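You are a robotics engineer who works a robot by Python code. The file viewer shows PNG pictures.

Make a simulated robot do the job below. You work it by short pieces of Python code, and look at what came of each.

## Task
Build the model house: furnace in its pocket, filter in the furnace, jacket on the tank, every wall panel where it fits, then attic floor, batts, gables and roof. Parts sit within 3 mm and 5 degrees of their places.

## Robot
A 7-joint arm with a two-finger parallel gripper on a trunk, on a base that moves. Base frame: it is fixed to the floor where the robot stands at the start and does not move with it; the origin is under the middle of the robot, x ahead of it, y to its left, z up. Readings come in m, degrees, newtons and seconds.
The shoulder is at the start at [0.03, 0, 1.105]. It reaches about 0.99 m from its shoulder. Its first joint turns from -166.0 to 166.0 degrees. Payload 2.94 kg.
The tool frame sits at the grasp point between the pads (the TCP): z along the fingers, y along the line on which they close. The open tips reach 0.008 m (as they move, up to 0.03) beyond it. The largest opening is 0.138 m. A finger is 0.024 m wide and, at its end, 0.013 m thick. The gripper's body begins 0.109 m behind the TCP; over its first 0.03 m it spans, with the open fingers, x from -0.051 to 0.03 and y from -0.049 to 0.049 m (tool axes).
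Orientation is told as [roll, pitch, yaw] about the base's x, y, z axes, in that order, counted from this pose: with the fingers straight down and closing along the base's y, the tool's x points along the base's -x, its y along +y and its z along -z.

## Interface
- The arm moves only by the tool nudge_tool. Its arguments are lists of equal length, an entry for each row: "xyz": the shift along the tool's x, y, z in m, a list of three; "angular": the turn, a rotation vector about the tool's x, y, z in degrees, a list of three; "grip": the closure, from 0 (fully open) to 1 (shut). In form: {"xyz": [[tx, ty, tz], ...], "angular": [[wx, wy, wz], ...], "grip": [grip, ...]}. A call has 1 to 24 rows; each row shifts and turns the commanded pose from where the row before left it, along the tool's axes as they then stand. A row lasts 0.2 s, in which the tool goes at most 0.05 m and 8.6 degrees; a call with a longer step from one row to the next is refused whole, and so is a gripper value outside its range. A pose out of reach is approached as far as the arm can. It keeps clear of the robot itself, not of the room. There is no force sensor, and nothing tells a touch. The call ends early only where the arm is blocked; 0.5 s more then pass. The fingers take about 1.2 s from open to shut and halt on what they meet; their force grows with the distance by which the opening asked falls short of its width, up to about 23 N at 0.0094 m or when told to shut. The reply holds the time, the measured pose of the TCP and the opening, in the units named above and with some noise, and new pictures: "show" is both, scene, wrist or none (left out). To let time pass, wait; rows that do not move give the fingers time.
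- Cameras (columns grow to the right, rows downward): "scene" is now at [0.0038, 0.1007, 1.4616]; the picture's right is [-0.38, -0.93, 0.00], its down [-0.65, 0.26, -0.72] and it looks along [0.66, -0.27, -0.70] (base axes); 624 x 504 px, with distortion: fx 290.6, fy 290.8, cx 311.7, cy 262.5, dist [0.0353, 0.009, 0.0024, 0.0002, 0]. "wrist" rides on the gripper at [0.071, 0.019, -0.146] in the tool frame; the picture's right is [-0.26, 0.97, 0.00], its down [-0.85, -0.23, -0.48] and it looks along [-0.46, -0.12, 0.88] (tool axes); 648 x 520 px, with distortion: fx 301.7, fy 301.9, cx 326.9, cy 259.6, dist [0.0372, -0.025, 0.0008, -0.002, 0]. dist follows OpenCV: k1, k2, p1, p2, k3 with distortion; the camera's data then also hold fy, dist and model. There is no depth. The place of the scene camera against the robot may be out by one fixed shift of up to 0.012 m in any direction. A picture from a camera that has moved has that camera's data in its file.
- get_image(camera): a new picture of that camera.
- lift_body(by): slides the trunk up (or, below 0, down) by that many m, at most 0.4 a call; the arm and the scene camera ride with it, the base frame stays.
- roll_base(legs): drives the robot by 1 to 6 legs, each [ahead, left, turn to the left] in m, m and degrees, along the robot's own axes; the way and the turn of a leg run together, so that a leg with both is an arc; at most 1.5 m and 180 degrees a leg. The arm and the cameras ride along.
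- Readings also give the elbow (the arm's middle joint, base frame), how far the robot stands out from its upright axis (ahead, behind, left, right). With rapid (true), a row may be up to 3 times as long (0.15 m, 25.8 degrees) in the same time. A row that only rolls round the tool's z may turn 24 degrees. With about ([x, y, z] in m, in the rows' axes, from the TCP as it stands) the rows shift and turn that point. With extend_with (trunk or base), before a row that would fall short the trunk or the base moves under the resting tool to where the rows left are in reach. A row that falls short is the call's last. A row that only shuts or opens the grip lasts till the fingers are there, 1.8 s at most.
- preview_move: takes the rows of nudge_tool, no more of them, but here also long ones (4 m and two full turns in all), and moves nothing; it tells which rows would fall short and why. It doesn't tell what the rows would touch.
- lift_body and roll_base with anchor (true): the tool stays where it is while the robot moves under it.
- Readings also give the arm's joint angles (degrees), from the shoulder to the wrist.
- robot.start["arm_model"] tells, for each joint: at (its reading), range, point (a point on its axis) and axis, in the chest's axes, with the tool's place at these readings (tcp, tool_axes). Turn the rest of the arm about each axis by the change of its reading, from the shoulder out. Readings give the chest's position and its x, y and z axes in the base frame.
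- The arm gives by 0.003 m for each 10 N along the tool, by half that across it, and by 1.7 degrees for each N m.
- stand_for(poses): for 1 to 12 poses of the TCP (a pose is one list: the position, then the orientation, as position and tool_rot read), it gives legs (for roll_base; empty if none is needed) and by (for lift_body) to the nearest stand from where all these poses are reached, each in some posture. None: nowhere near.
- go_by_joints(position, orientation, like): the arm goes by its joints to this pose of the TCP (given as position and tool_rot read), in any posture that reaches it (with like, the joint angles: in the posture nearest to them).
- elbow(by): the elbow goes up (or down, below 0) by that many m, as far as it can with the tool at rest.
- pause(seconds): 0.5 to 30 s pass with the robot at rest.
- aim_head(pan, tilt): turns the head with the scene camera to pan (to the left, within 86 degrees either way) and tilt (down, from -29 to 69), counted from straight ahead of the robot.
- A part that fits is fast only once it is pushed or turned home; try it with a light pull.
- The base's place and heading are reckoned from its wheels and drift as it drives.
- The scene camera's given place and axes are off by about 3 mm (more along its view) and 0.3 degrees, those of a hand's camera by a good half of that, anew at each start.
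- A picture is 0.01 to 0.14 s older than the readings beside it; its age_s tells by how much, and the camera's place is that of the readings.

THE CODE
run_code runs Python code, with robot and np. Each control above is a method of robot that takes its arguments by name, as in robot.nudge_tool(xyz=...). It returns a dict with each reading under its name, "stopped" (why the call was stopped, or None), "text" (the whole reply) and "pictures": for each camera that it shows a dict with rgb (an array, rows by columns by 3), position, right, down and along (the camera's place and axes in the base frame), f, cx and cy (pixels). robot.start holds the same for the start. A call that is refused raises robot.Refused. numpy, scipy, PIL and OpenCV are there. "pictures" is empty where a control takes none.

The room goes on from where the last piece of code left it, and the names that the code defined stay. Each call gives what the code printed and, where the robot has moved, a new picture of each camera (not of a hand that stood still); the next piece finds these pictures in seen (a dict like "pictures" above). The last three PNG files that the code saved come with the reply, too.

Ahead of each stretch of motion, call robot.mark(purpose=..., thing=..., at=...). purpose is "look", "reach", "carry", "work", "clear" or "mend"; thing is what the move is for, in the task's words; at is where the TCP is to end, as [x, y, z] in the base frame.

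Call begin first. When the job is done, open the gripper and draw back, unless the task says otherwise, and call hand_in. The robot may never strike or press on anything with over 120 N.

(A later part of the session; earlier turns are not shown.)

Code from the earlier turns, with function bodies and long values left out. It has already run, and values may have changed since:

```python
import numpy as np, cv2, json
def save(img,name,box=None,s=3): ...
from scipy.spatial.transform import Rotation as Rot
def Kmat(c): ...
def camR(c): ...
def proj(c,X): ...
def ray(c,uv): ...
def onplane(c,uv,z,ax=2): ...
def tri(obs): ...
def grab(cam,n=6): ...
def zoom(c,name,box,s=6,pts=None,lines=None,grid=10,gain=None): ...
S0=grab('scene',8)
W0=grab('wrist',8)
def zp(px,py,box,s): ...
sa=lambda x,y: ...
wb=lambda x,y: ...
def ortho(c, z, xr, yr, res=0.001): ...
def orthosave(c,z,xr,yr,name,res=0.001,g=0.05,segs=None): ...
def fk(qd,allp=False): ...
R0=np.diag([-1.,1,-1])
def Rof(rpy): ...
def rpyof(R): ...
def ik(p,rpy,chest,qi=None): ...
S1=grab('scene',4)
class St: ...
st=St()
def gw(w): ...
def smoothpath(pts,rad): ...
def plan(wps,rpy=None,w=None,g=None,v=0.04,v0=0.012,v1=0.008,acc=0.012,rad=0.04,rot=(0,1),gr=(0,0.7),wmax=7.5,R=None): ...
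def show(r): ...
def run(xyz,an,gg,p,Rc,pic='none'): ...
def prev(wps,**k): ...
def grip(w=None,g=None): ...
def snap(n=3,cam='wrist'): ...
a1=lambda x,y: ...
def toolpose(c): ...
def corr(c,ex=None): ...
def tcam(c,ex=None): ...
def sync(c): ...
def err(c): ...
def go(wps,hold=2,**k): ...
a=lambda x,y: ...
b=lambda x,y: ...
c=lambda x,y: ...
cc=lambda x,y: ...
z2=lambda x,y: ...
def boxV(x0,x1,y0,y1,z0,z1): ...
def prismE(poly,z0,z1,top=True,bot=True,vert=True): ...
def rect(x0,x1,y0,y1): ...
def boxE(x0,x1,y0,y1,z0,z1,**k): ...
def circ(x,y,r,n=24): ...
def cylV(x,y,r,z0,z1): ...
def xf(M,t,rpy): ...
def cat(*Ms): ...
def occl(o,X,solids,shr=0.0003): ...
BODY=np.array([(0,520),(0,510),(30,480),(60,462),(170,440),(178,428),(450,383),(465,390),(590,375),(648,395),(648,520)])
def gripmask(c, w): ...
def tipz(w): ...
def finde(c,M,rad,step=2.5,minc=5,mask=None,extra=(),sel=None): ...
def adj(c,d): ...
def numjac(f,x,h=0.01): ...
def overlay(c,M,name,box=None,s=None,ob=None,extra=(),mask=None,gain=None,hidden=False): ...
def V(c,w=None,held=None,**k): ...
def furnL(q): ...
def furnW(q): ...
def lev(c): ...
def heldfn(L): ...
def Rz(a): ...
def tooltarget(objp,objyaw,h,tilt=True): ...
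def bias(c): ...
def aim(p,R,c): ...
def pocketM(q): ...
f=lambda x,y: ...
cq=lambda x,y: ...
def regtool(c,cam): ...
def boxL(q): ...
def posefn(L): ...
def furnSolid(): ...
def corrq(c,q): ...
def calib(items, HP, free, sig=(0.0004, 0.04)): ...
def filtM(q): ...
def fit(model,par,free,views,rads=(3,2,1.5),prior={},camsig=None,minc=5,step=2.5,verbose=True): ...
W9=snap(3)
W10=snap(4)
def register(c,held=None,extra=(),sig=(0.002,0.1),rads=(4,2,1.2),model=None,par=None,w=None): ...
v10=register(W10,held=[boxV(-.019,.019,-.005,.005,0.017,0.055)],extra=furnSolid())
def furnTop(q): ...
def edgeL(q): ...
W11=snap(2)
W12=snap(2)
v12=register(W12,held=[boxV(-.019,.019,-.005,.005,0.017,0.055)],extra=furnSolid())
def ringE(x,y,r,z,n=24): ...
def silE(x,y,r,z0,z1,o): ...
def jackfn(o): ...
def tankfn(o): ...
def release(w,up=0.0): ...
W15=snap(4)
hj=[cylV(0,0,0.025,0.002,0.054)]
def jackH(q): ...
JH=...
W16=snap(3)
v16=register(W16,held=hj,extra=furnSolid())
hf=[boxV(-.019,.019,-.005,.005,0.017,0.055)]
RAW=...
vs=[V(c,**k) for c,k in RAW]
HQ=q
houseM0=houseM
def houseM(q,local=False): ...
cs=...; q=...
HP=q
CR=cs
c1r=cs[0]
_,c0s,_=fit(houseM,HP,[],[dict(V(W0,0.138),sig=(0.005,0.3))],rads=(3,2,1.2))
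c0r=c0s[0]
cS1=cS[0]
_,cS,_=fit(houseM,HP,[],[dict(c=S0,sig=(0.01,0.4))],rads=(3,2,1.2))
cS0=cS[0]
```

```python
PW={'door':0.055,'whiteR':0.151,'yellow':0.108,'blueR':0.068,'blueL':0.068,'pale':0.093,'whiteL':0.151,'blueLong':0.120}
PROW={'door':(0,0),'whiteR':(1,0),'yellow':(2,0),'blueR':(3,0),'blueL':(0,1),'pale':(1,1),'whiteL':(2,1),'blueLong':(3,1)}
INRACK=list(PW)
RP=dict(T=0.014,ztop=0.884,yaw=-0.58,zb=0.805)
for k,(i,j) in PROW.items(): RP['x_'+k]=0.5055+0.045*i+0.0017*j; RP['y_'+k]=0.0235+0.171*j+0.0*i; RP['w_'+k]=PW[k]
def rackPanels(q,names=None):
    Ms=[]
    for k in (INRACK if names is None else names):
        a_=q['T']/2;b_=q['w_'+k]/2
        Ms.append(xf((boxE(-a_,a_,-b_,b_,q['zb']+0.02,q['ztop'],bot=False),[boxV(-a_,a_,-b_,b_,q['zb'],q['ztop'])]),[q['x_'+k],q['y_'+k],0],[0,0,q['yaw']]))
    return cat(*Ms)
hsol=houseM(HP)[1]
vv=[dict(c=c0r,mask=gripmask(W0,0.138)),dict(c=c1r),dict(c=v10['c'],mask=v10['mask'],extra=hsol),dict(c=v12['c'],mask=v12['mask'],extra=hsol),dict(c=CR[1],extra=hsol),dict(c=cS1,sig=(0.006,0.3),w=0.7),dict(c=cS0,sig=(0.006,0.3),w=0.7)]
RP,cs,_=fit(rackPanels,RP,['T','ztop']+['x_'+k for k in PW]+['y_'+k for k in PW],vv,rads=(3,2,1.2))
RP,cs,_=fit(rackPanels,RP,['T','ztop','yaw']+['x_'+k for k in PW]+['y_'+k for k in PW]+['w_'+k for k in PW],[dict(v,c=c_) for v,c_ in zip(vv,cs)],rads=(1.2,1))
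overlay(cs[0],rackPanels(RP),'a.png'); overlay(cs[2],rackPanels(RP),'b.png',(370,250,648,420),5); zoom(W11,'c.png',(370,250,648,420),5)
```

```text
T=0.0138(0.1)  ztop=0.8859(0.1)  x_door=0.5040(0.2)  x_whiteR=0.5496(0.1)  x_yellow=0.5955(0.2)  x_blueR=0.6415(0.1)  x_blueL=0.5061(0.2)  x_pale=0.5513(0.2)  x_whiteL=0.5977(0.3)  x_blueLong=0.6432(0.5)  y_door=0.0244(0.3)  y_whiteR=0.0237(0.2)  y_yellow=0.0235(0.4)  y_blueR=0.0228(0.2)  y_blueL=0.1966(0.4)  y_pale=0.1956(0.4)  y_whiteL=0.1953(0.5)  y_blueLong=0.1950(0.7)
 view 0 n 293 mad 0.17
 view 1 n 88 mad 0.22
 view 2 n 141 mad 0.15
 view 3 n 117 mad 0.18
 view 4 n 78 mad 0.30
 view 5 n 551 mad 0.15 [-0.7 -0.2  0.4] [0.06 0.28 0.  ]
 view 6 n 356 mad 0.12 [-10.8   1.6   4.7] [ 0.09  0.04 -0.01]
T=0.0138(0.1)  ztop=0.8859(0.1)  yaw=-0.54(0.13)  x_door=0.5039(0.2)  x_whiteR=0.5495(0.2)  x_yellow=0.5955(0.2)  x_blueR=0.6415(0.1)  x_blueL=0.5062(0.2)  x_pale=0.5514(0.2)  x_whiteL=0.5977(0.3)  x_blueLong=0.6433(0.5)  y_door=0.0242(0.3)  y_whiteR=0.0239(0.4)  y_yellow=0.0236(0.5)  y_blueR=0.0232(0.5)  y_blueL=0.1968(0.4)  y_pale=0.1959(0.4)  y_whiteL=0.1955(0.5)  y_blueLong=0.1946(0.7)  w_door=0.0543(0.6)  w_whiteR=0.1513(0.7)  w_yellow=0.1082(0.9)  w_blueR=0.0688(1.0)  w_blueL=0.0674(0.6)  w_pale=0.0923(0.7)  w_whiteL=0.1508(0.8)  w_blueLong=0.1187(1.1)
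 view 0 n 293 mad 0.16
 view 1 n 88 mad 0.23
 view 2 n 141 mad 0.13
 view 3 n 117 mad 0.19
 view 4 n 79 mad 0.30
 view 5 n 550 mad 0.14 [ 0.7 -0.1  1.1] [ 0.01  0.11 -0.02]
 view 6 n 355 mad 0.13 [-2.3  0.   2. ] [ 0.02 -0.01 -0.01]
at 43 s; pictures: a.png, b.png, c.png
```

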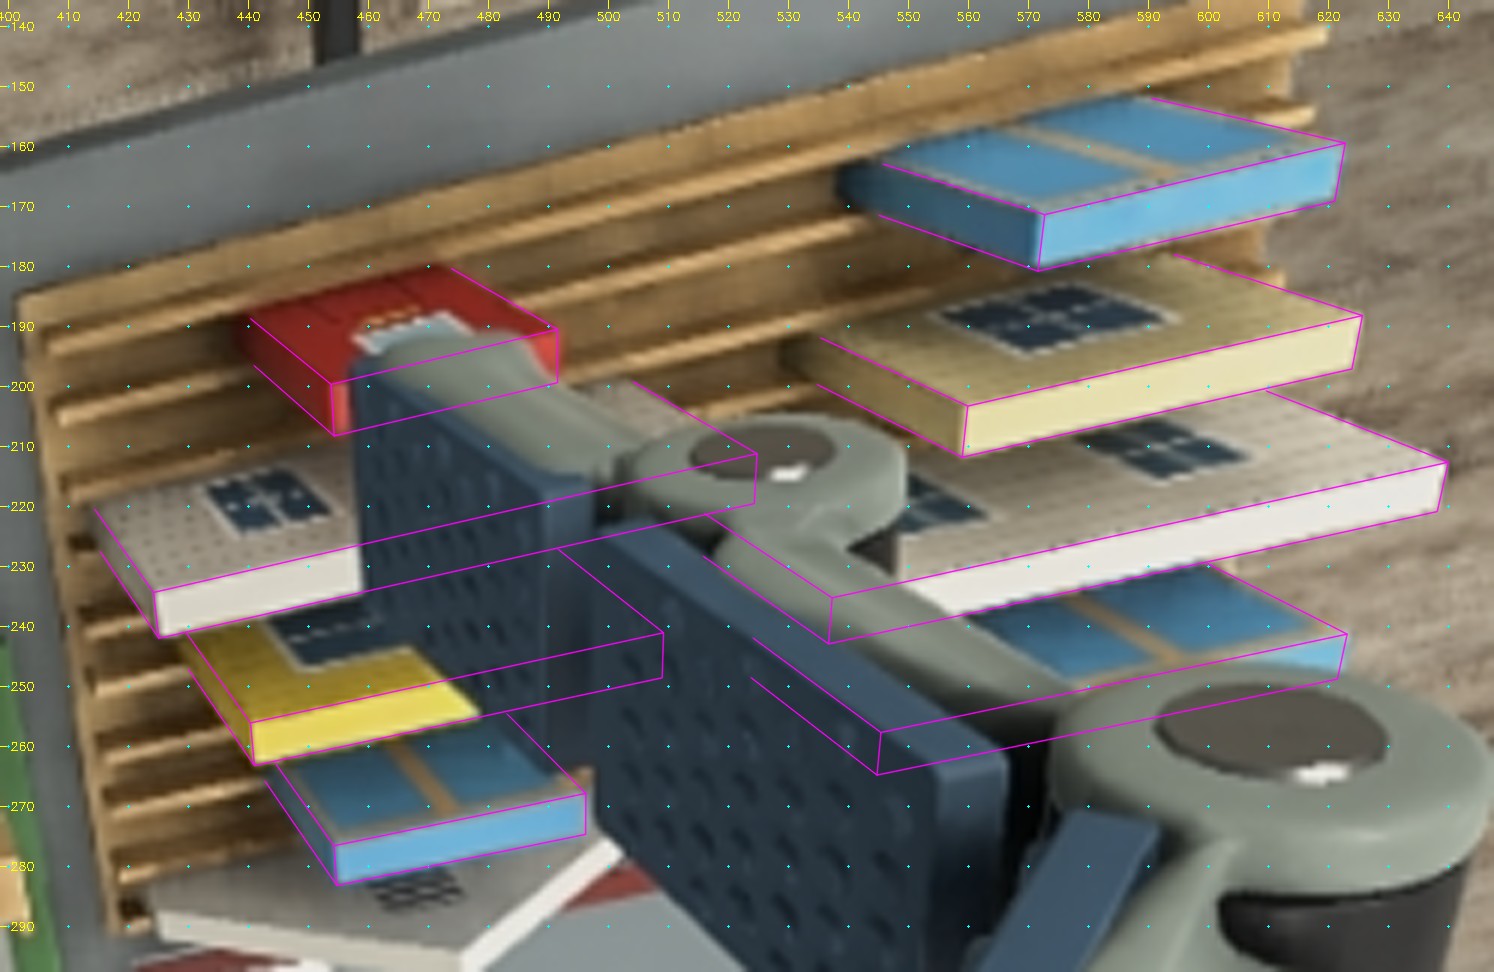

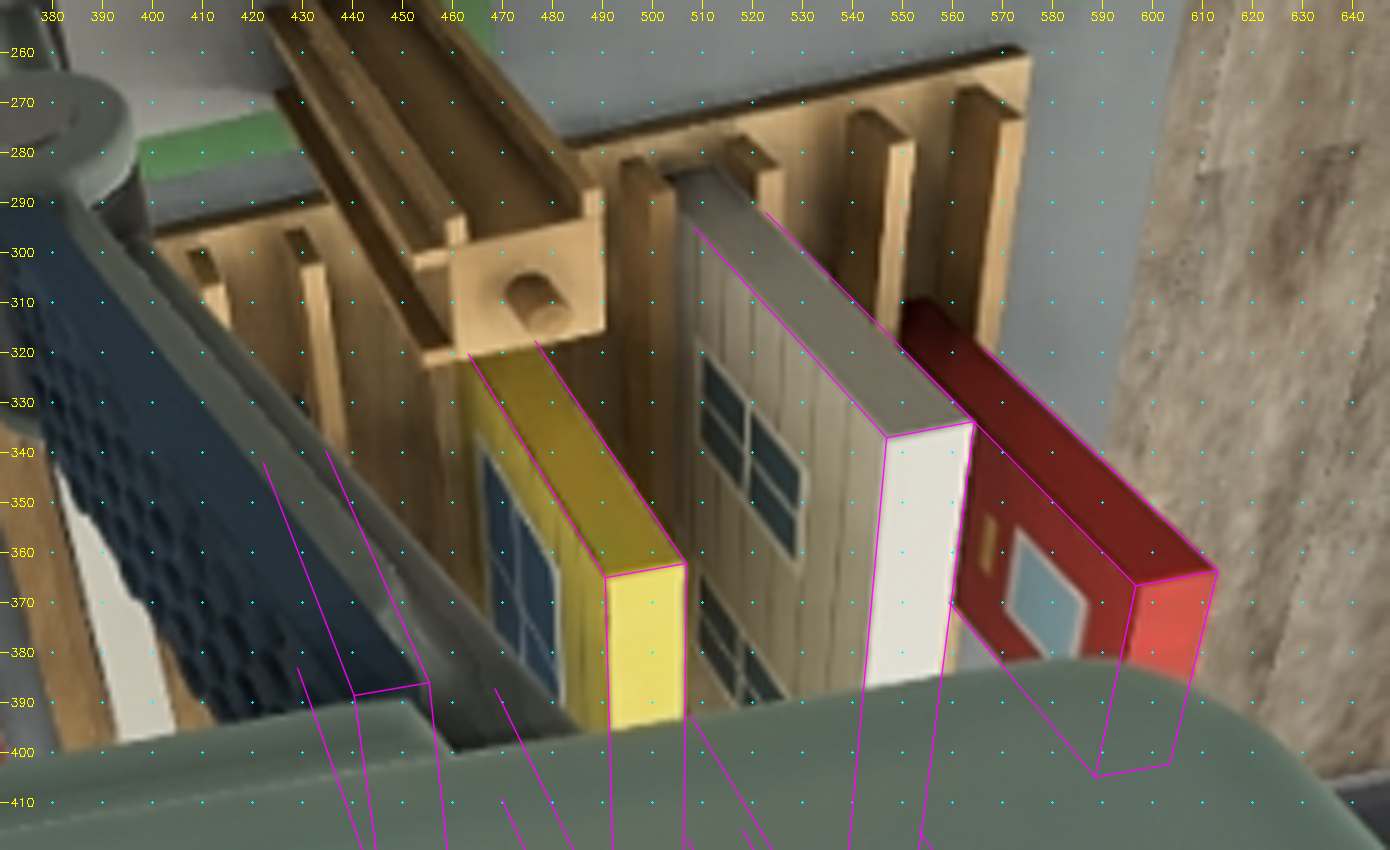

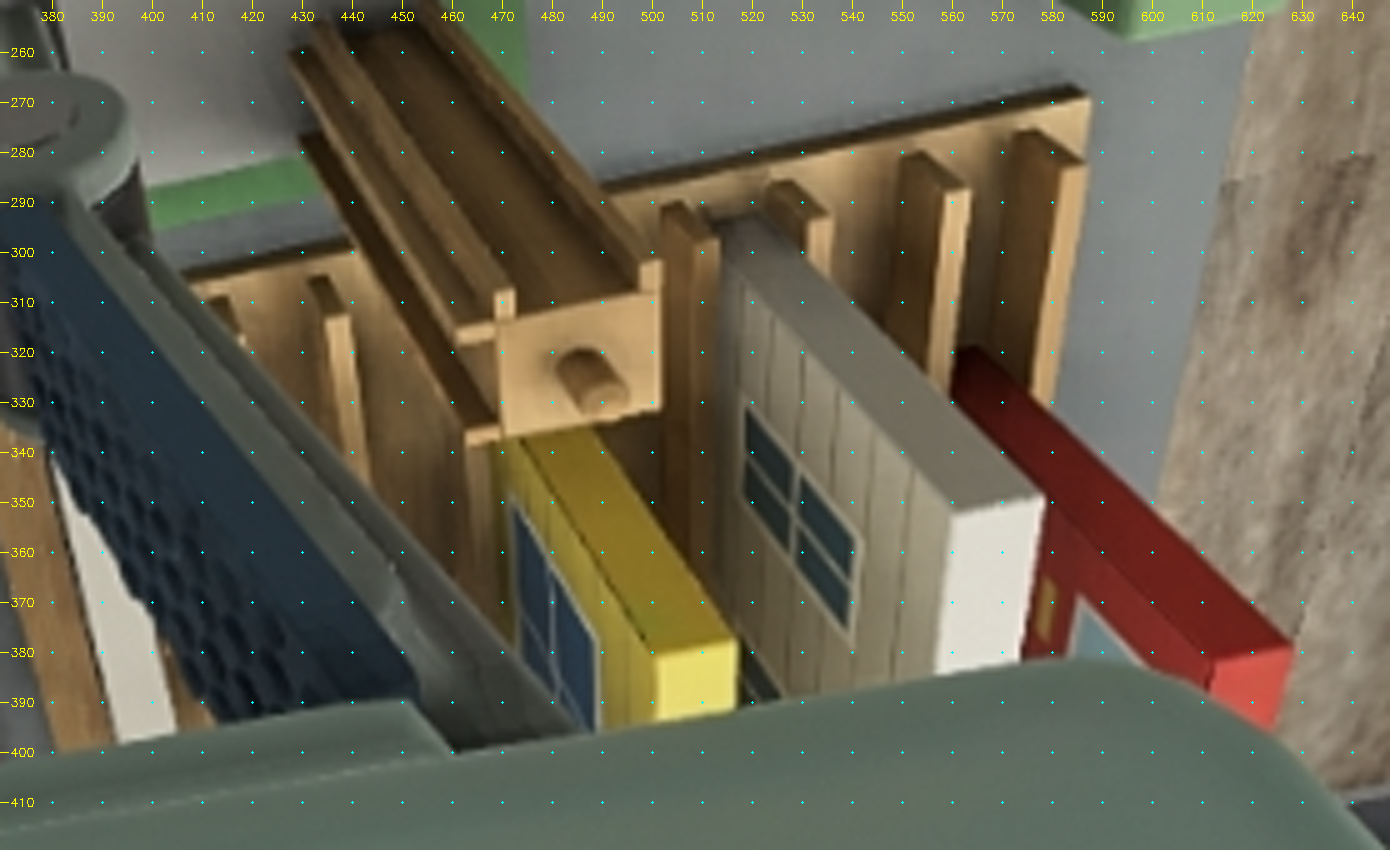

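```python
for (c,k),cr in zip(RAW[1:],CR[1:]):
    p,Rl=regtool(c,cr); print(c['cmd'][0].round(4),((p-c['cmd'][0])*1000).round(1),np.degrees(Rot.from_matrix(Rl@R0@c['cmd'][1].T).as_rotvec()).round(2),'read',((c['read'][0]-c['cmd'][0])*1000).round(1))
for k in PW: RP['w_'+k]=PW[k]
RP['T']=0.014
YW=HP['yaw']
def H2W(x,y,z=0): return np.array([HP['x'],HP['y'],0])+Rz(HP['yaw'])@[x,y,z]
SLOT={'door':(-0.0875,0.0075,0),'pale':(-0.0875,0.0915,0),'yellow':(-0.0875,-0.084,0),'blueR':(0.0875,-0.104,0),'blueL':(0.0875,0.104,0),'blueLong':(0.0875,0,0),'whiteR':(0,-0.15,90),'whiteL':(0,0.15,90)}
PLACED={}
def panelSolid(k):
    x,y,a_=SLOT[k]; return xf((np.zeros((0,2,3)),[boxV(-.007,.007,-PW[k]/2,PW[k]/2,HP['zs'],HP['zs']+0.08)]),H2W(x,y),[0,0,YW+a_])[1]
def others(): return furnSolid()+sum([panelSolid(k) for k in PLACED],[])+(rackPanels(RP)[1] if INRACK else [])
ZG=0.894
def to_panel(k,zc=0.955):
    x,y=RP['x_'+k],RP['y_'+k]
    robot.mark(purpose="reach",thing="wall panel",at=[x,y,ZG])
    go([[st.p[0],st.p[1],zc],[x+0.0005,y,zc],[x+0.0005,y,0.93]],rpy=[0,0,90+YW],w=0.027,rad=[0.025,0.024],rot=(0.1,0.9),gr=(0.2,0.8),v=0.048,v0=0.01,v1=0.006,wmax=8.3)
    c=snap(3); err(c); return c
def see_panel(k,c):
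    v=V(c,extra=houseM(HP)[1]); 
    def f(q): return xf(rackPanels(q),[q['dx'],q['dy'],q['dz']],[0,0,0])
    q,_,_=fit(f,dict(RP,dx=0,dy=0,dz=0),['dx','dy','dz'],[v],rads=(4,2,1.2),prior=dict(dx=0.002,dy=0.002,dz=0.001))
    v['extra']=list(v['extra'])+f(q)[1]
    def f1(q): return xf(rackPanels(q,[k]),[q['dx'],q['dy'],q['dz']],[0,0,0])
    q2,_,ob=fit(f1,q,['x_'+k,'y_'+k],[v],rads=(2,1.2),step=1.5,prior={'y_'+k:0.001})
    p=np.array([q2['x_'+k]+q['dx'],q2['y_'+k]+q['dy'],q2['ztop']+q['dz']]); d=p+[0,0,0.008]-toolpose(c)[0]
    print('panel top',p.round(4),'delta mm',(d*1000).round(1)); overlay(v['c'],f(q2),'a.png',(150,0,520,400),3); return d
robot.mark(purpose="clear",thing="jacket",at=[0.7024,-0.3262,0.94])
release(0.062)
c=to_panel('door',0.96); d=see_panel('door',c)
```

```text
[ 0.7055 -0.2     0.96  ] [ 0.2 -0.  -0.6] [ 0.08 -0.17 -0.15] read [-1.6  1.4 -1.4]
[ 0.7048 -0.2008  0.8823] [-0.1  0.  -0.4] [ 0.11 -0.25 -0.01] read [ 0.6  1.2 -0.3]
[ 0.7052 -0.2006  0.8698] [-0.6 -0.2 -0. ] [ 0.11 -0.26  0.01] read [-0.5 -0.4  0.5]
[ 0.5133 -0.2592  0.89  ] [-1.3  0.9  0. ] [-0.02 -0.03  0.08] read [-0.9  0.7  0.1]
[ 0.5139 -0.2597  0.8577] [ 1.3  0.6 -0.1] [-0.02  0.    0.05] read [0.6 1.  0.8]
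[ 0.7035 -0.2003  0.934 ] [-1.2  0.4 -0.5] [-0.02  0.02  0.05] read [-0.3  1.1  0.2]
[ 0.704  -0.2008  0.9023] [-1.1  1.5  3.2] [0.02 0.09 0.08] read [-0.3  1.9  4.7]
[ 0.7026 -0.3267  0.94  ] [-0.6  0.5 -0.4] [0.03 0.22 0.  ] read [ 0.5  0.7 -0.7]
[ 0.7024 -0.3262  0.8692] [-1.6  0.4 -0.2] [ 0.05  0.15 -0.01] read [0.5 0.3 0.1]
t 43.5 pos [0.7029, -0.3258, 0.8694] rot [0.1, 0.0, 89.3] w 0.0619 stop None | cmd [ 0.7024 -0.3262  0.8692] [ 0.   0.  89.4] q [0.1, 35.0, -7.7, 103.8, 6.6, 41.7, -100.7] chest [0.1844, -0.2728, 1.1049]
rows 17
t 47.0 pos [0.5039, 0.0241, 0.9312] rot [-0.1, -0.1, 89.6] w 0.0273 stop None | cmd [0.5044 0.0242 0.93  ] [ 0.    0.   89.42] q [-43.8, 19.0, 2.6, 117.8, -1.3, 43.1, -42.5] chest [0.1844, -0.2728, 1.1049]
tool [0.5021 0.025  0.9326] [-0.16 -0.19 89.67] err mm [-2.2  0.7  2.6] deg [ 0.19 -0.17  0.25]
dx=0.0002(0.1)  dy=0.0007(0.1)  dz=0.0014(0.1)
 view 0 n 559 mad 0.23
x_door=0.5036(0.1)  y_door=0.0245(0.1)
 view 0 n 159 mad 0.28
panel top [0.5038 0.0252 0.8873] delta mm [  1.6   0.2 -37.3]
at 47 s; pictures: scene, wrist, a.png
```

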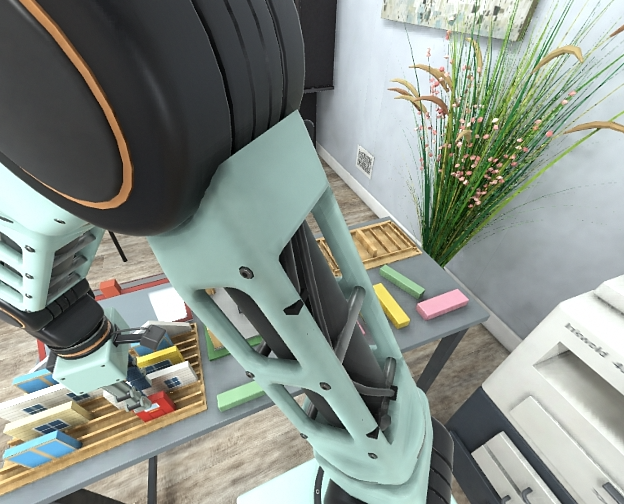

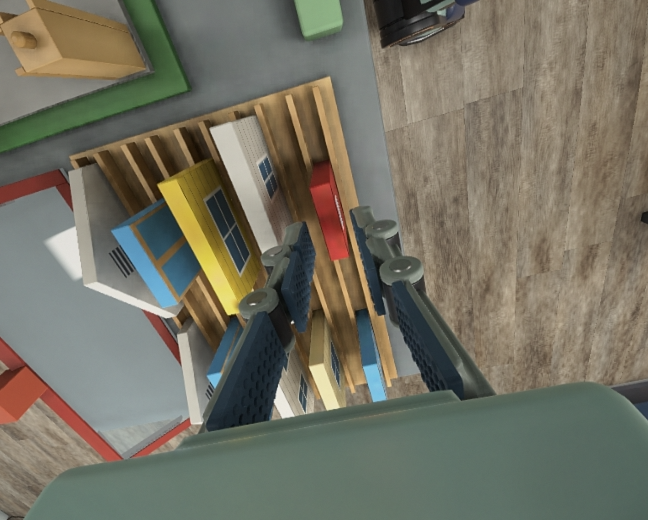

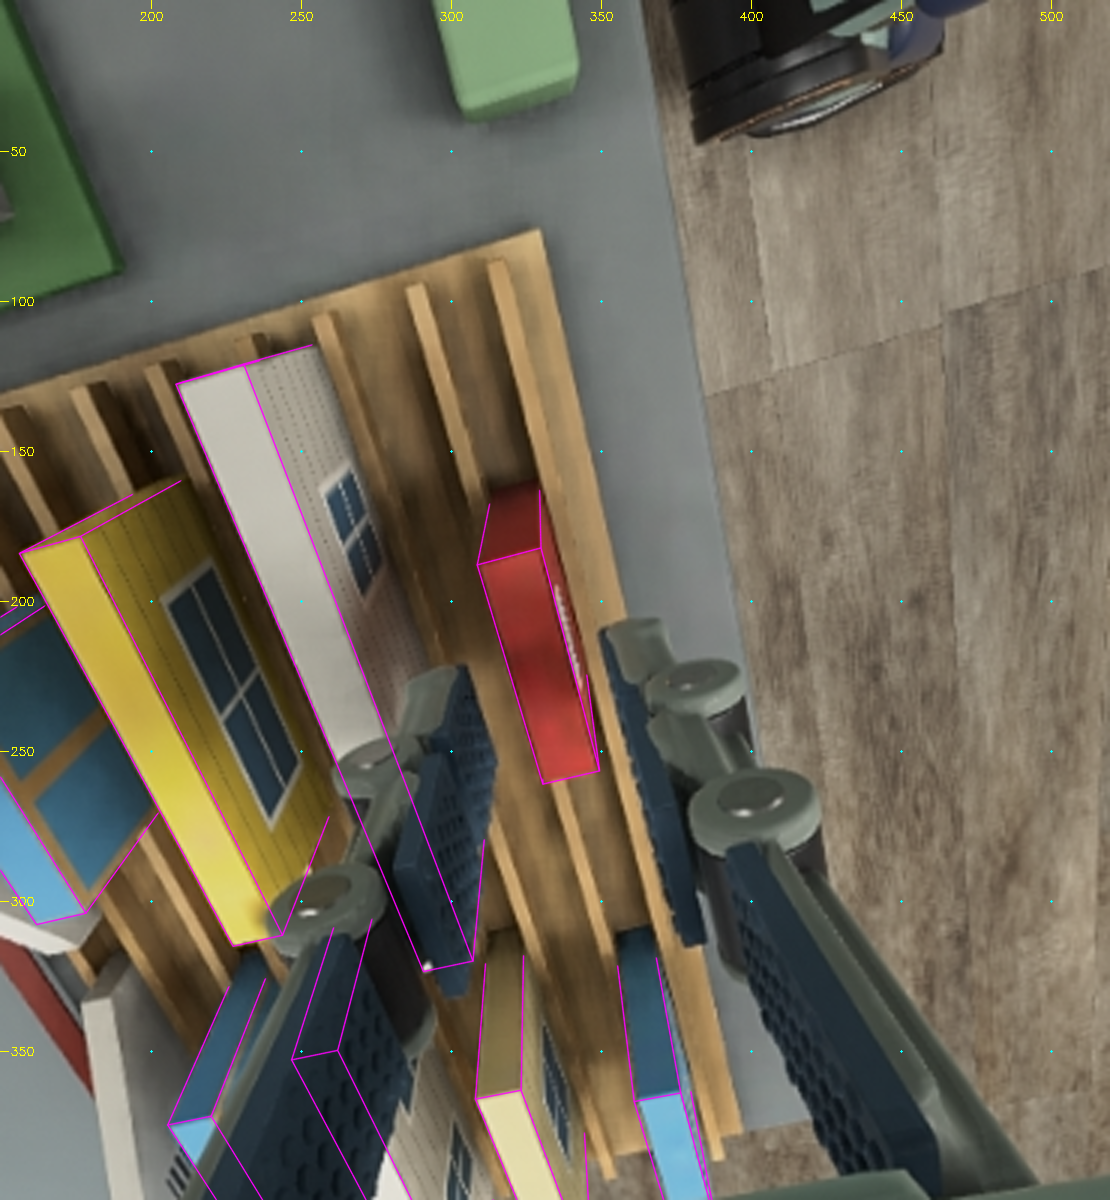

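```python
def take(k,d):
    go([st.p+d],v=0.014,v0=0.008,v1=0.004,acc=0.006,hold=1)
    r=grip(g=1.0); assert 0.011<r['width']<0.016, r['width']
    INRACK.remove(k); return snap(2)
def to_slot(k,yaw=None,via=None):
    x,y,a_=SLOT[k]; p=H2W(x,y); yaw=90+YW if yaw is None else yaw
    robot.mark(purpose="carry",thing="wall panel",at=[p[0],p[1],0.906])
    p=p+[0.001,-0.0004,0]
    go([[st.p[0],st.p[1],1.018]]+(via or [])+[[p[0],p[1],1.018],[p[0],p[1],0.997]],rpy=[0,0,yaw],rad=[0.035]+[0.05]*len(via or [])+[0.02],v=0.042,v0=0.008,v1=0.005,acc=0.01,rot=(0.25,0.92),wmax=8.3,hold=3)
    return snap(4)
def panelH(q): return xf((boxE(-q['w']/2,q['w']/2,-q['T']/2,q['T']/2,-q['H'],0),[boxV(-q['w']/2,q['w']/2,-q['T']/2,q['T']/2,-q['H'],0)]),[q['hx'],q['hy'],q['hz']],[q['rolh'],q['pith'],q['yawh']])
def fingermask(c,w):
    m=np.zeros(c['rgb'].shape[:2],np.uint8); cv2.fillPoly(m,[BODY],1); tc=tcam(c); zt=0.030
    for s in(-1,1):
        for V_ in (boxV(-.0125,.0125,s*(w/2),s*(w/2+.014),zt-.035,zt+.001),boxV(-.014,.014,s*(w/2+0.0005),s*(w/2+.024),zt-.088,zt-.026),
                  np.r_[boxV(-.014,.014,s*(w/2+.002),s*(w/2+.024),zt-.085,zt-.075),boxV(-.014,.014,s*.018,s*.046,-.112,-.108)]):
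            cv2.fillConvexPoly(m,cv2.convexHull(proj(tc,V_).astype(np.int32)),1)
    return cv2.dilate(m,np.ones((3,3),np.uint8))
def inhand(k,c,q0=None,free=('hx','hy','hz','rolh','pith','yawh'),rads=(3,1.5,1)):
    q=q0 or dict(w=PW[k],T=0.0139,H=0.08,hx=0,hy=-0.0003,hz=-0.008,rolh=0,pith=0,yawh=0)
    q,_,_=fit(panelH,q,list(free),[dict(c=lev(c),mask=fingermask(c,0.014))],rads=rads,step=1.5,minc=3,prior=dict(hx=0.002,hy=0.0005,hz=0.001,rolh=0.3,pith=0.3,yawh=0.3,H=0.001))
    return q
def heldsol(q): return [V_@R0.T for V_ in panelH(dict(q,w=q['w']+0.002,T=0.016,H=q['H']+0.001))[1]]
def check(k,c,q0=None,name='a.png',**kw):
    q=inhand(k,c,q0,**kw); v=register(c,held=heldsol(q),extra=others())
    x,y,a_=SLOT[k]; Rs=Rz(YW+a_); o=H2W(x,y)
    Rp=v['Rl']@Rot.from_euler('xyz',[q['rolh'],q['pith'],q['yawh']],degrees=True).as_matrix(); top=v['p']+v['Rl']@[q['hx'],q['hy'],q['hz']]
    ends=np.array([top+Rp@[s*q['w']/2,0,-q['H']] for s in(-1,1)]); L=(ends-o)@Rs; L[:,1]-=np.sign(L[:,1])*q['w']/2; T=(top-o)@Rs
    print(' foot ends (across,along,z) mm',(L*1000).round(1).tolist(),'top',(T*1000).round(1))
    v['q']=q; v['foot']=ends.mean(0); v['top']=top; v['Rp']=Rp
    if name:
        Mw=xf(panelH(q),v['p'],v['Rl']); overlay(v['c'],cat(Mw,houseM(HP)),name,(200,0,470,400) if PW[k]>0.1 else (230,80,450,360),extra=others())
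    return v
d[0]=0.0013
cg=take('door',d)
c=to_slot('door'); v=check('door',c); zoom(c,'b.png',(270,120,400,300),7)
```

```text
rows 6
t 48.5 pos [0.5052, 0.0251, 0.8934] rot [-0.1, -0.1, 89.6] w 0.0273 stop None | cmd [0.5057 0.0245 0.8927] [ 0.    0.   89.42] q [-43.5, 23.6, 2.7, 118.8, -1.8, 37.5, -42.3] chest [0.1844, -0.2728, 1.1049]
t 49.3 pos [0.5052, 0.0252, 0.8934] rot [-0.2, -0.1, 89.8] w 0.0142 stop None | cmd [0.5057 0.0245 0.8927] [ 0.    0.   89.42] q [-43.5, 23.6, 2.7, 118.8, -1.8, 37.5, -42.3] chest [0.1844, -0.2727, 1.1049]
rows 18
t 53.0 pos [0.6161, -0.2531, 0.998] rot [-0.2, -0.1, 89.8] w 0.0142 stop None | cmd [ 0.6164 -0.2532  0.997 ] [ 0.    0.   89.42] q [-13.3, 10.9, -11.6, 116.1, 2.9, 53.1, -89.5] chest [0.1845, -0.2727, 1.1049]
hx=-0.0003(0.2)  hy=-0.0005(0.1)  hz=-0.0078(0.5)  rolh=0.50(0.12)  pith=0.05(0.16)  yawh=-0.21(0.19)
 view 0 n 125 mad 0.21
 view 0 n 1129 mad 0.14 [-0.8 -0.7  0.1] [ 0.03 -0.02  0.05]
 tool [ 0.6147 -0.2539  0.9981] [-6.000e-02 -1.300e-01  8.971e+01] vs cmd mm [-1.7 -0.7  1.1] [ 0.13 -0.07  0.29]
 foot ends (across,along,z) mm [[-0.7, -1.3, 910.2], [-0.8, -1.3, 910.3]] top [-1.000e-01 -1.400e+00  9.903e+02]
at 53 s; pictures: scene, wrist, a.png, b.png
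```

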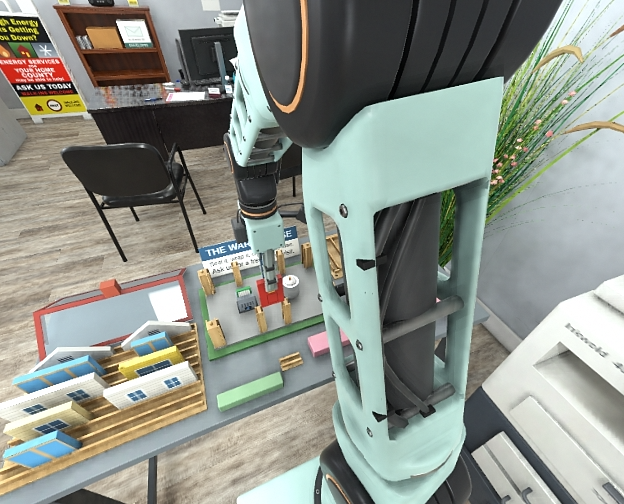

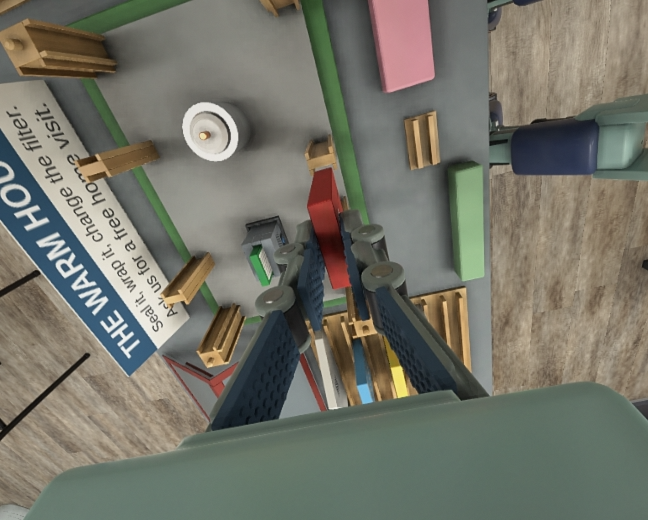

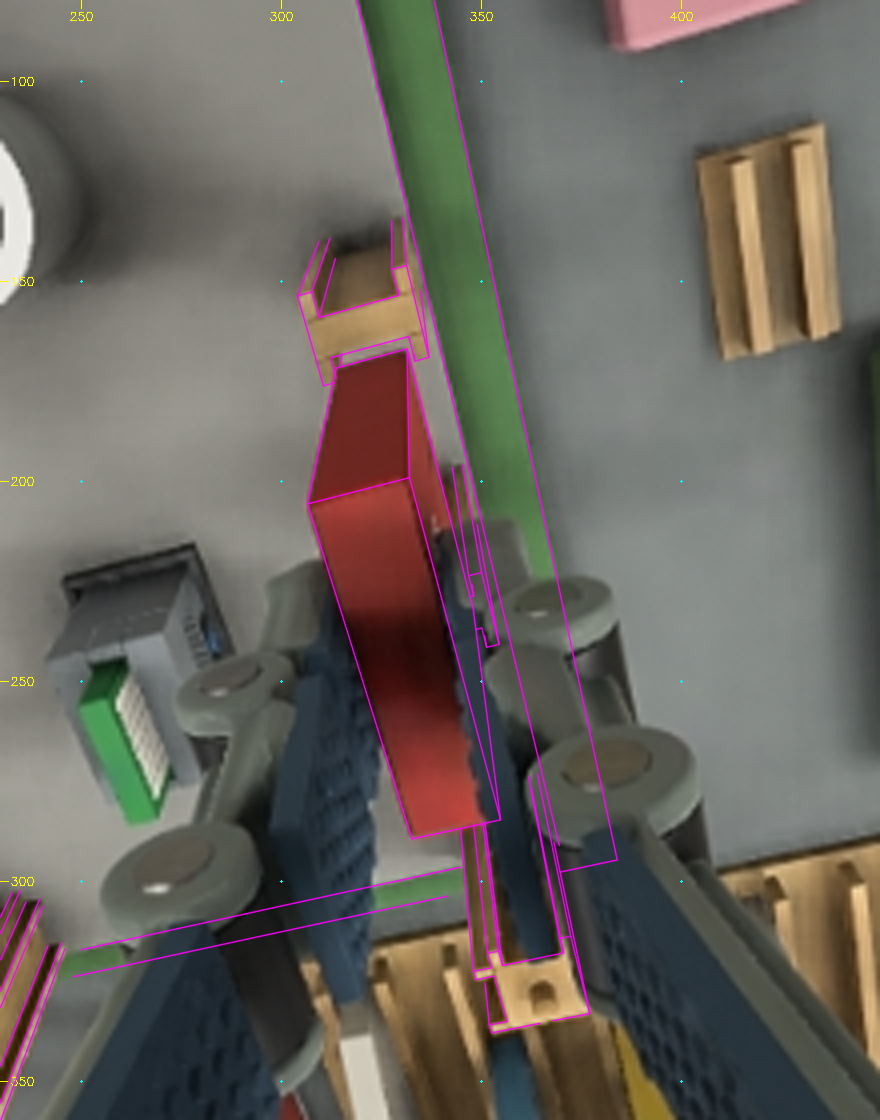

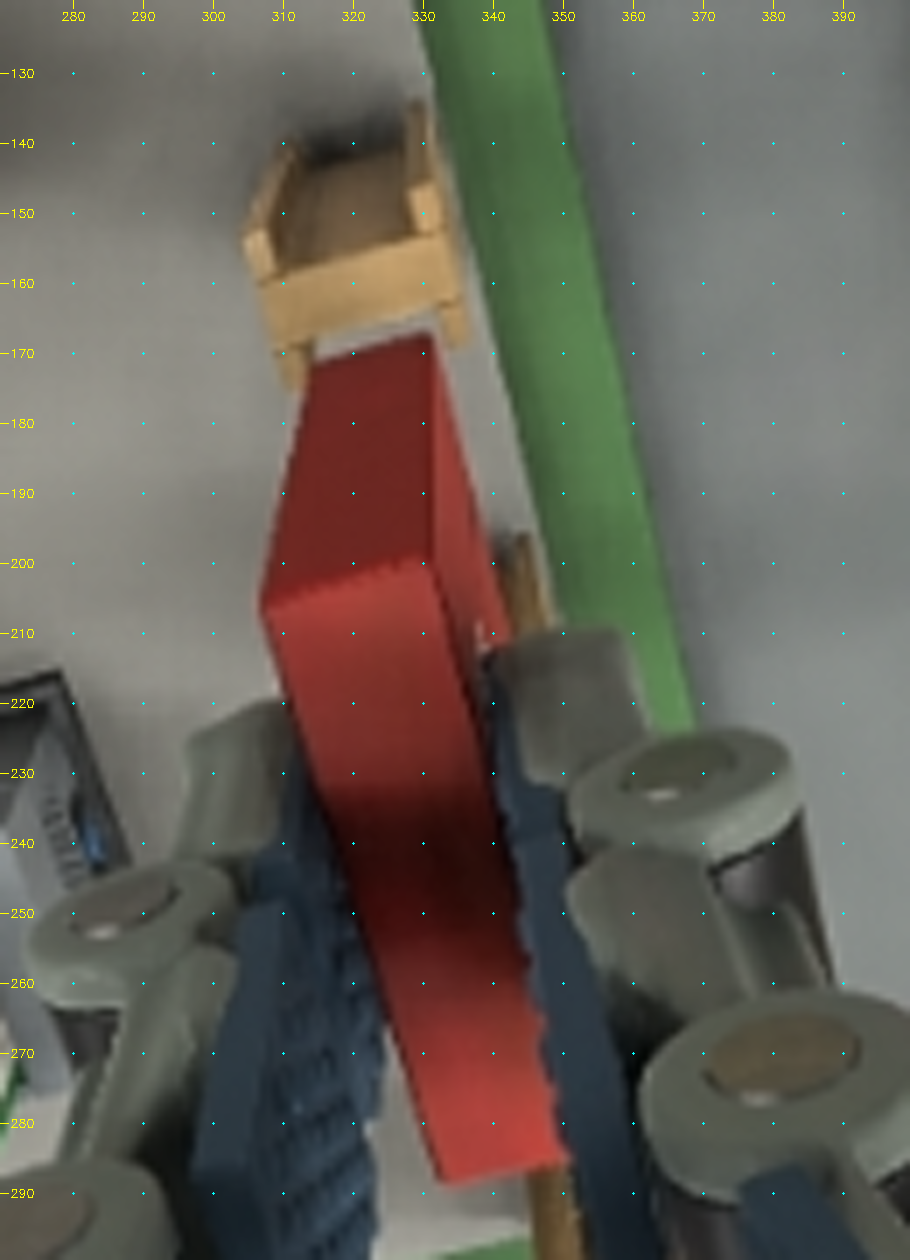

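```python
def aligned(k,v,z,gain=1.0):
    x,y,a_=SLOT[k]; q=v['q']; o=H2W(x,y,z)
    yawp=Rot.from_matrix(v['Rp']).as_euler('xyz',degrees=True)[2]; want=YW+a_+90; want+=180*np.round((yawp-want)/180)
    dR=Rz(want)@v['Rp'].T; dR=Rot.from_rotvec(Rot.from_matrix(dR).as_rotvec()*0.8).as_matrix()
    pn=o+dR@(v['p']-v['foot']); d=pn-v['p']
    return st.p+d, dR@st.R
def enter(k,v):
    p,R=aligned(k,v,HP['zt']+0.005); p2=p+[0.0001,0,-0.0095]
    # correction first, then straight down
    xyz,an,gg,pe,Re=plan([p],R=R,v=0.004,v0=0.004,v1=0.003,acc=0.001)
    n=4; step=(Re.T@(p2-pe)/n).tolist(); xyz+=[[0,0,0]]+[step]*n+[[0,0,0]]; an+=[[0,0,0]]*(n+2); gg+=[gg[-1]]*(n+2)
    run(xyz,an,gg,p2,Re); c=snap(2); v2=check(k,c,dict(v['q']),free=('hx','hy','hz','pith'),rads=(2,1.2))
    ok=v2['foot'][2]<HP['zt']-0.002 and v2['e'][2]-v['e'][2]<0.002 and abs(v2['q']['hz']-v['q']['hz'])<0.0015
    print('entered',ok); return v2,ok
def seat(k,v):
    p,R=aligned(k,v,HP['zs']-0.0006); dz=p[2]-st.p[2]; dxy=np.clip((p-st.p)[:2]*0.6,-0.0006,0.0006)
    go([st.p+[dxy[0]+0.0005,dxy[1],dz]],v=0.012,v0=0.004,v1=0.003,acc=0.003,hold=2)
    c=snap(2); q=inhand(k,c,dict(v['q']),free=('hx','hy','hz'),rads=(2,1.2)); v2=register(c,held=heldsol(q),extra=others())
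    top=v2['p']+v2['Rl']@[q['hx'],q['hy'],q['hz']]; x,y,a_=SLOT[k]; print('top vs slot mm',(((top-H2W(x,y,HP['zt']))@Rz(YW+a_))*1000).round(1))
    v2['top']=top; zoom(c,'b.png',(230,80,450,360),4); return v2
v2,ok=enter('door',v)
```

```text
t 54.9 pos [0.6165, -0.2522, 0.981] rot [-0.3, 0.1, 89.5] w 0.0142 stop None | cmd [ 0.6167 -0.2518  0.98  ] [-3.500e-01  6.000e-02  8.935e+01] q [-13.4, 12.4, -11.3, 117.4, 3.0, 50.1, -88.9] chest [0.1845, -0.2728, 1.1049]
hx=-0.0004(0.2)  hy=-0.0006(0.1)  hz=-0.0075(0.5)  pith=0.10(0.15)
 view 0 n 126 mad 0.18
 view 0 n 1171 mad 0.15 [-1.2 -0.4  0.7] [-0.02 -0.01  0.01]
 tool [ 0.6154 -0.2513  0.9806] [-0.26  0.09 89.41] vs cmd mm [-1.3  0.5  0.5] [-0.03  0.09  0.05]
 foot ends (across,along,z) mm [[0.2, 0.9, 893.2], [0.4, 0.9, 893.0]] top [6.000e-01 1.100e+00 9.731e+02]
entered True
at 55 s; pictures: scene, wrist, a.png
```

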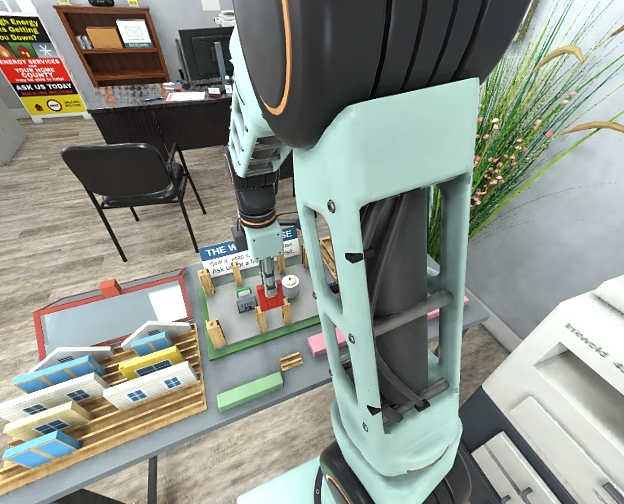

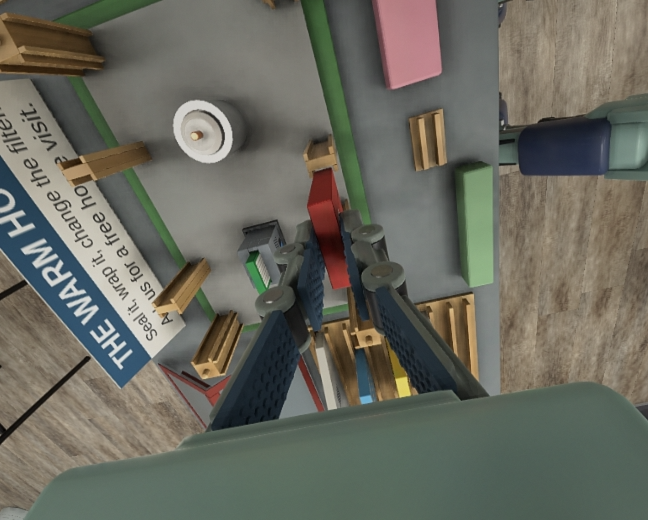

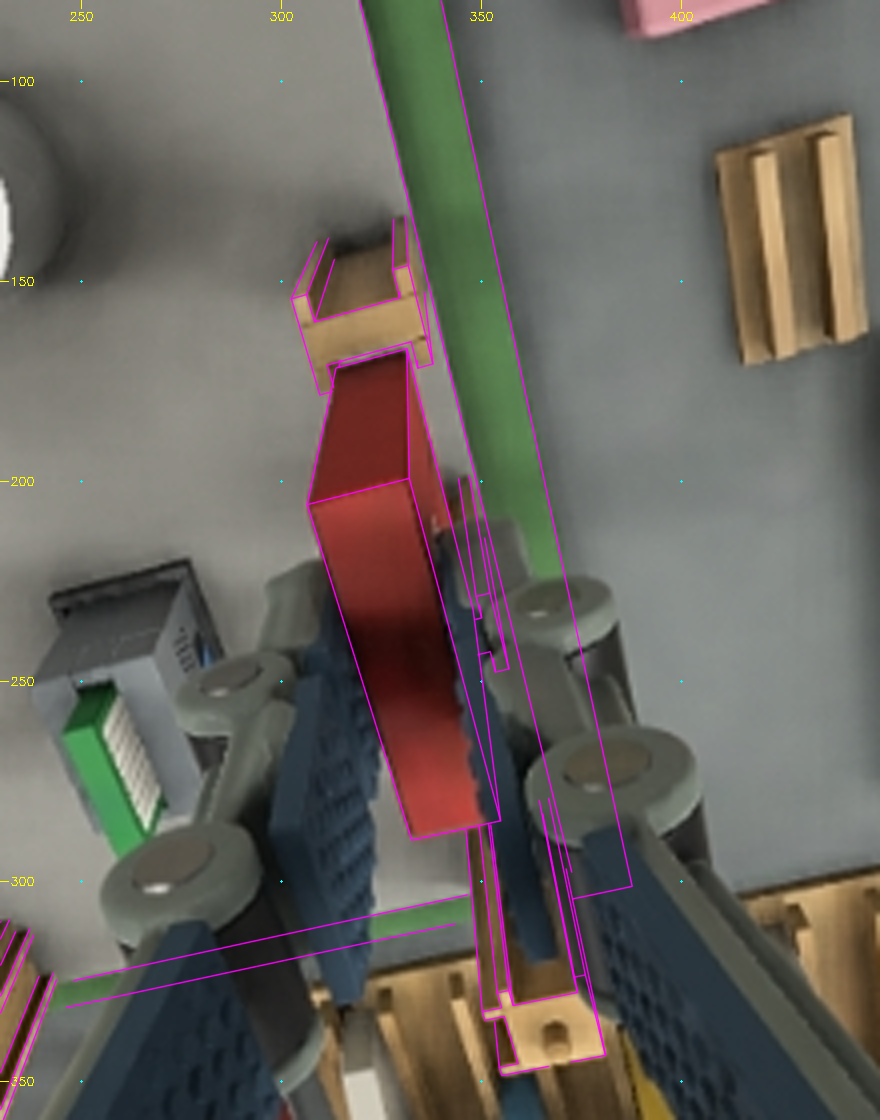

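```python
v3=seat('door',v2)
```

```text
rows 12
t 57.4 pos [0.6168, -0.2528, 0.9056] rot [-0.4, 0.0, 89.3] w 0.0142 stop None | cmd [ 0.6168 -0.2524  0.9037] [-3.500e-01  6.000e-02  8.935e+01] q [-14.3, 20.9, -12.8, 121.3, 7.4, 38.2, -92.8] chest [0.1842, -0.2728, 1.1049]
hx=-0.0002(0.2)  hy=-0.0011(0.1)  hz=-0.0081(0.6)
 view 0 n 71 mad 0.20
 view 0 n 979 mad 0.16 [-1.7  0.5  0.6] [0.   0.03 0.04]
 tool [ 0.6156 -0.2518  0.9049] [-2.700e-01 -3.000e-02  8.938e+01] vs cmd mm [-1.2  0.6  1.2] [0.09 0.08 0.03]
top vs slot mm [ 1.4  0.8 -1.1]
at 57 s; pictures: scene, wrist, b.png
```

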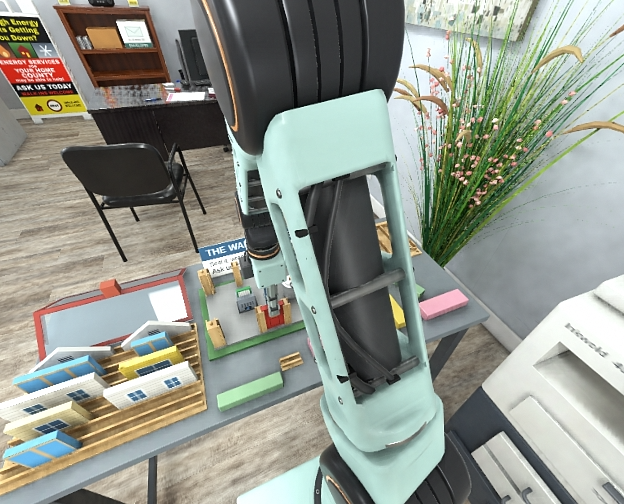

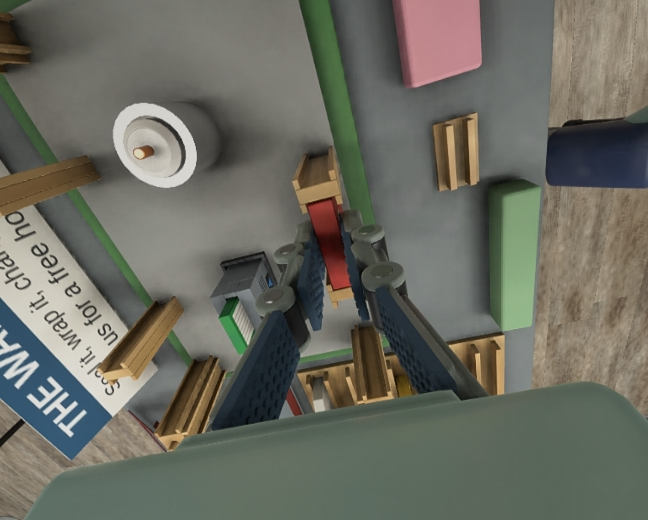

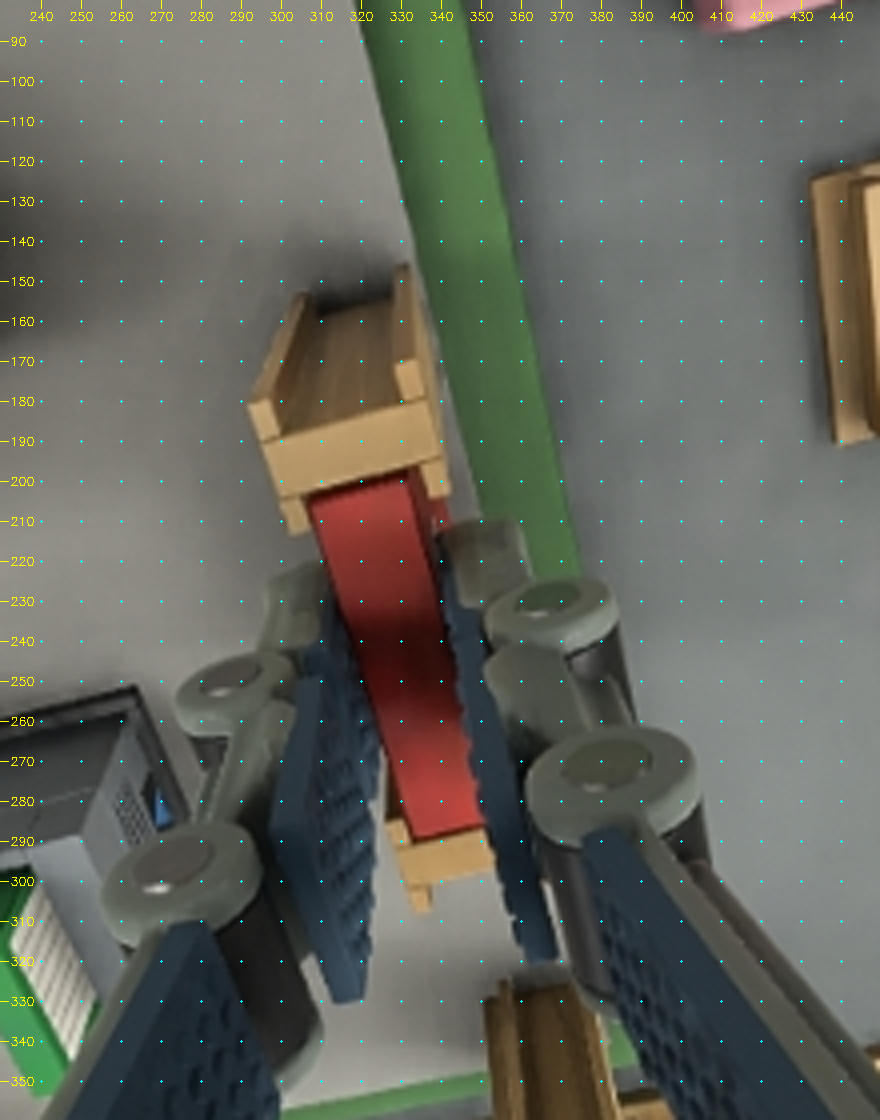

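```python
EM={90:np.array([-0.0012,0.0005]),0:np.array([-0.0002,0.0])}
def aligned(k,v,z,blend=0.0):
    x,y,a_=SLOT[k]; q=v['q']; o=H2W(x,y,z)
    yawp=Rot.from_matrix(v['Rp']).as_euler('xyz',degrees=True)[2]; want=YW+a_+90; want+=180*np.round((yawp-want)/180)
    dR=Rz(want)@v['Rp'].T; dR=Rot.from_rotvec(Rot.from_matrix(dR).as_rotvec()*0.65).as_matrix()
    pn=o+dR@(v['p']-v['foot']); d=pn-v['p']
    em=EM[90 if abs(rpyof(st.R)[2])>45 else 0]; d[:2]+=blend*(v['e'][:2]-em)
    return st.p+d, dR@st.R
def enter(k,v):
    p,R=aligned(k,v,HP['zt']+0.004,0.5); p2=p+[0,0,-0.0085]
    xyz,an,gg,pe,Re=plan([p],R=R,v=0.004,v0=0.004,v1=0.003,acc=0.001)
    n=4; step=(Re.T@(p2-pe)/n).tolist(); xyz+=[step]*n+[[0,0,0]]; an+=[[0,0,0]]*(n+1); gg+=[gg[-1]]*(n+1)
    run(xyz,an,gg,p2,Re); c=snap(2); v2=check(k,c,dict(v['q']),free=('hx','hy','hz','pith'),rads=(2,1.2))
    ok=v2['foot'][2]<HP['zt']-0.002 and v2['e'][2]-v['e'][2]<0.002 and abs(v2['q']['hz']-v['q']['hz'])<0.0015 and abs(v2['q']['pith']-v['q']['pith'])<0.4
    print('entered',ok); return v2,ok
def seat(k,v):
    p,R=aligned(k,v,HP['zs']-0.0003); dz=p[2]-st.p[2]; dxy=np.clip((p-st.p)[:2]*0.6,-0.0006,0.0006)
    go([st.p+[dxy[0]+0.0002,dxy[1],dz]],v=0.012,v0=0.004,v1=0.003,acc=0.003,hold=2)
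    c=snap(2); f=lambda q:(panelH(q)[0][:4],panelH(q)[1])
    q,_,_=fit(f,dict(v['q']),['hx','hz'],[dict(c=lev(c),mask=fingermask(c,0.014))],rads=(2.5,1.2),step=1.5,minc=3,prior=dict(hx=0.001,hz=0.001))
    v2=register(c,held=heldsol(q),extra=others())
    top=v2['p']+v2['Rl']@[q['hx'],q['hy'],q['hz']]; x,y,a_=SLOT[k]; L=((top-H2W(x,y,HP['zt']))@Rz(YW+a_))*1000; print('top vs slot mm',L.round(1))
    v2['top']=top; v2['ok']=abs(L[2])<1.8; zoom(c,'b.png',(200,0,470,400),3); return v2
def letgo(k,v):
    PLACED[k]=v; robot.mark(purpose="clear",thing="wall panel",at=[st.p[0],st.p[1],0.95]); release(0.027)
letgo('door',v3)
k='whiteR'; SLOT['whiteR']=(0,0.15,90); SLOT['whiteL']=(0,-0.15,90)
c=to_panel(k); d=see_panel(k,c)
```

```text
t 58.0 pos [0.6157, -0.2517, 0.9034] rot [-0.4, -0.1, 89.3] w 0.0272 stop None | cmd [ 0.6168 -0.2524  0.9037] [-3.500e-01  6.000e-02  8.935e+01] q [-14.3, 21.0, -12.8, 121.4, 7.4, 38.0, -92.9] chest [0.1844, -0.2727, 1.1048]
rows 13
t 60.7 pos [0.5486, 0.0257, 0.9304] rot [-0.4, 0.0, 89.3] w 0.0272 stop None | cmd [0.55   0.0239 0.93  ] [ 0.    0.   89.42] q [-44.7, 23.3, -3.2, 111.2, 1.5, 45.3, -48.6] chest [0.1844, -0.2735, 1.1051]
tool [0.5494 0.0254 0.9303] [-3.900e-01 -4.000e-02  8.931e+01] err mm [-0.7  1.5  0.3] deg [ 0.04 -0.39 -0.11]
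dx=0.0015(0.1)  dy=0.0003(0.1)  dz=-0.0001(0.2)
 view 0 n 466 mad 0.26
x_whiteR=0.5495(0.0)  y_whiteR=0.0241(0.1)
 view 0 n 279 mad 0.16
panel top [0.551  0.0243 0.8858] delta mm [  1.7  -1.  -36.5]
at 61 s; pictures: scene, wrist, a.png
```

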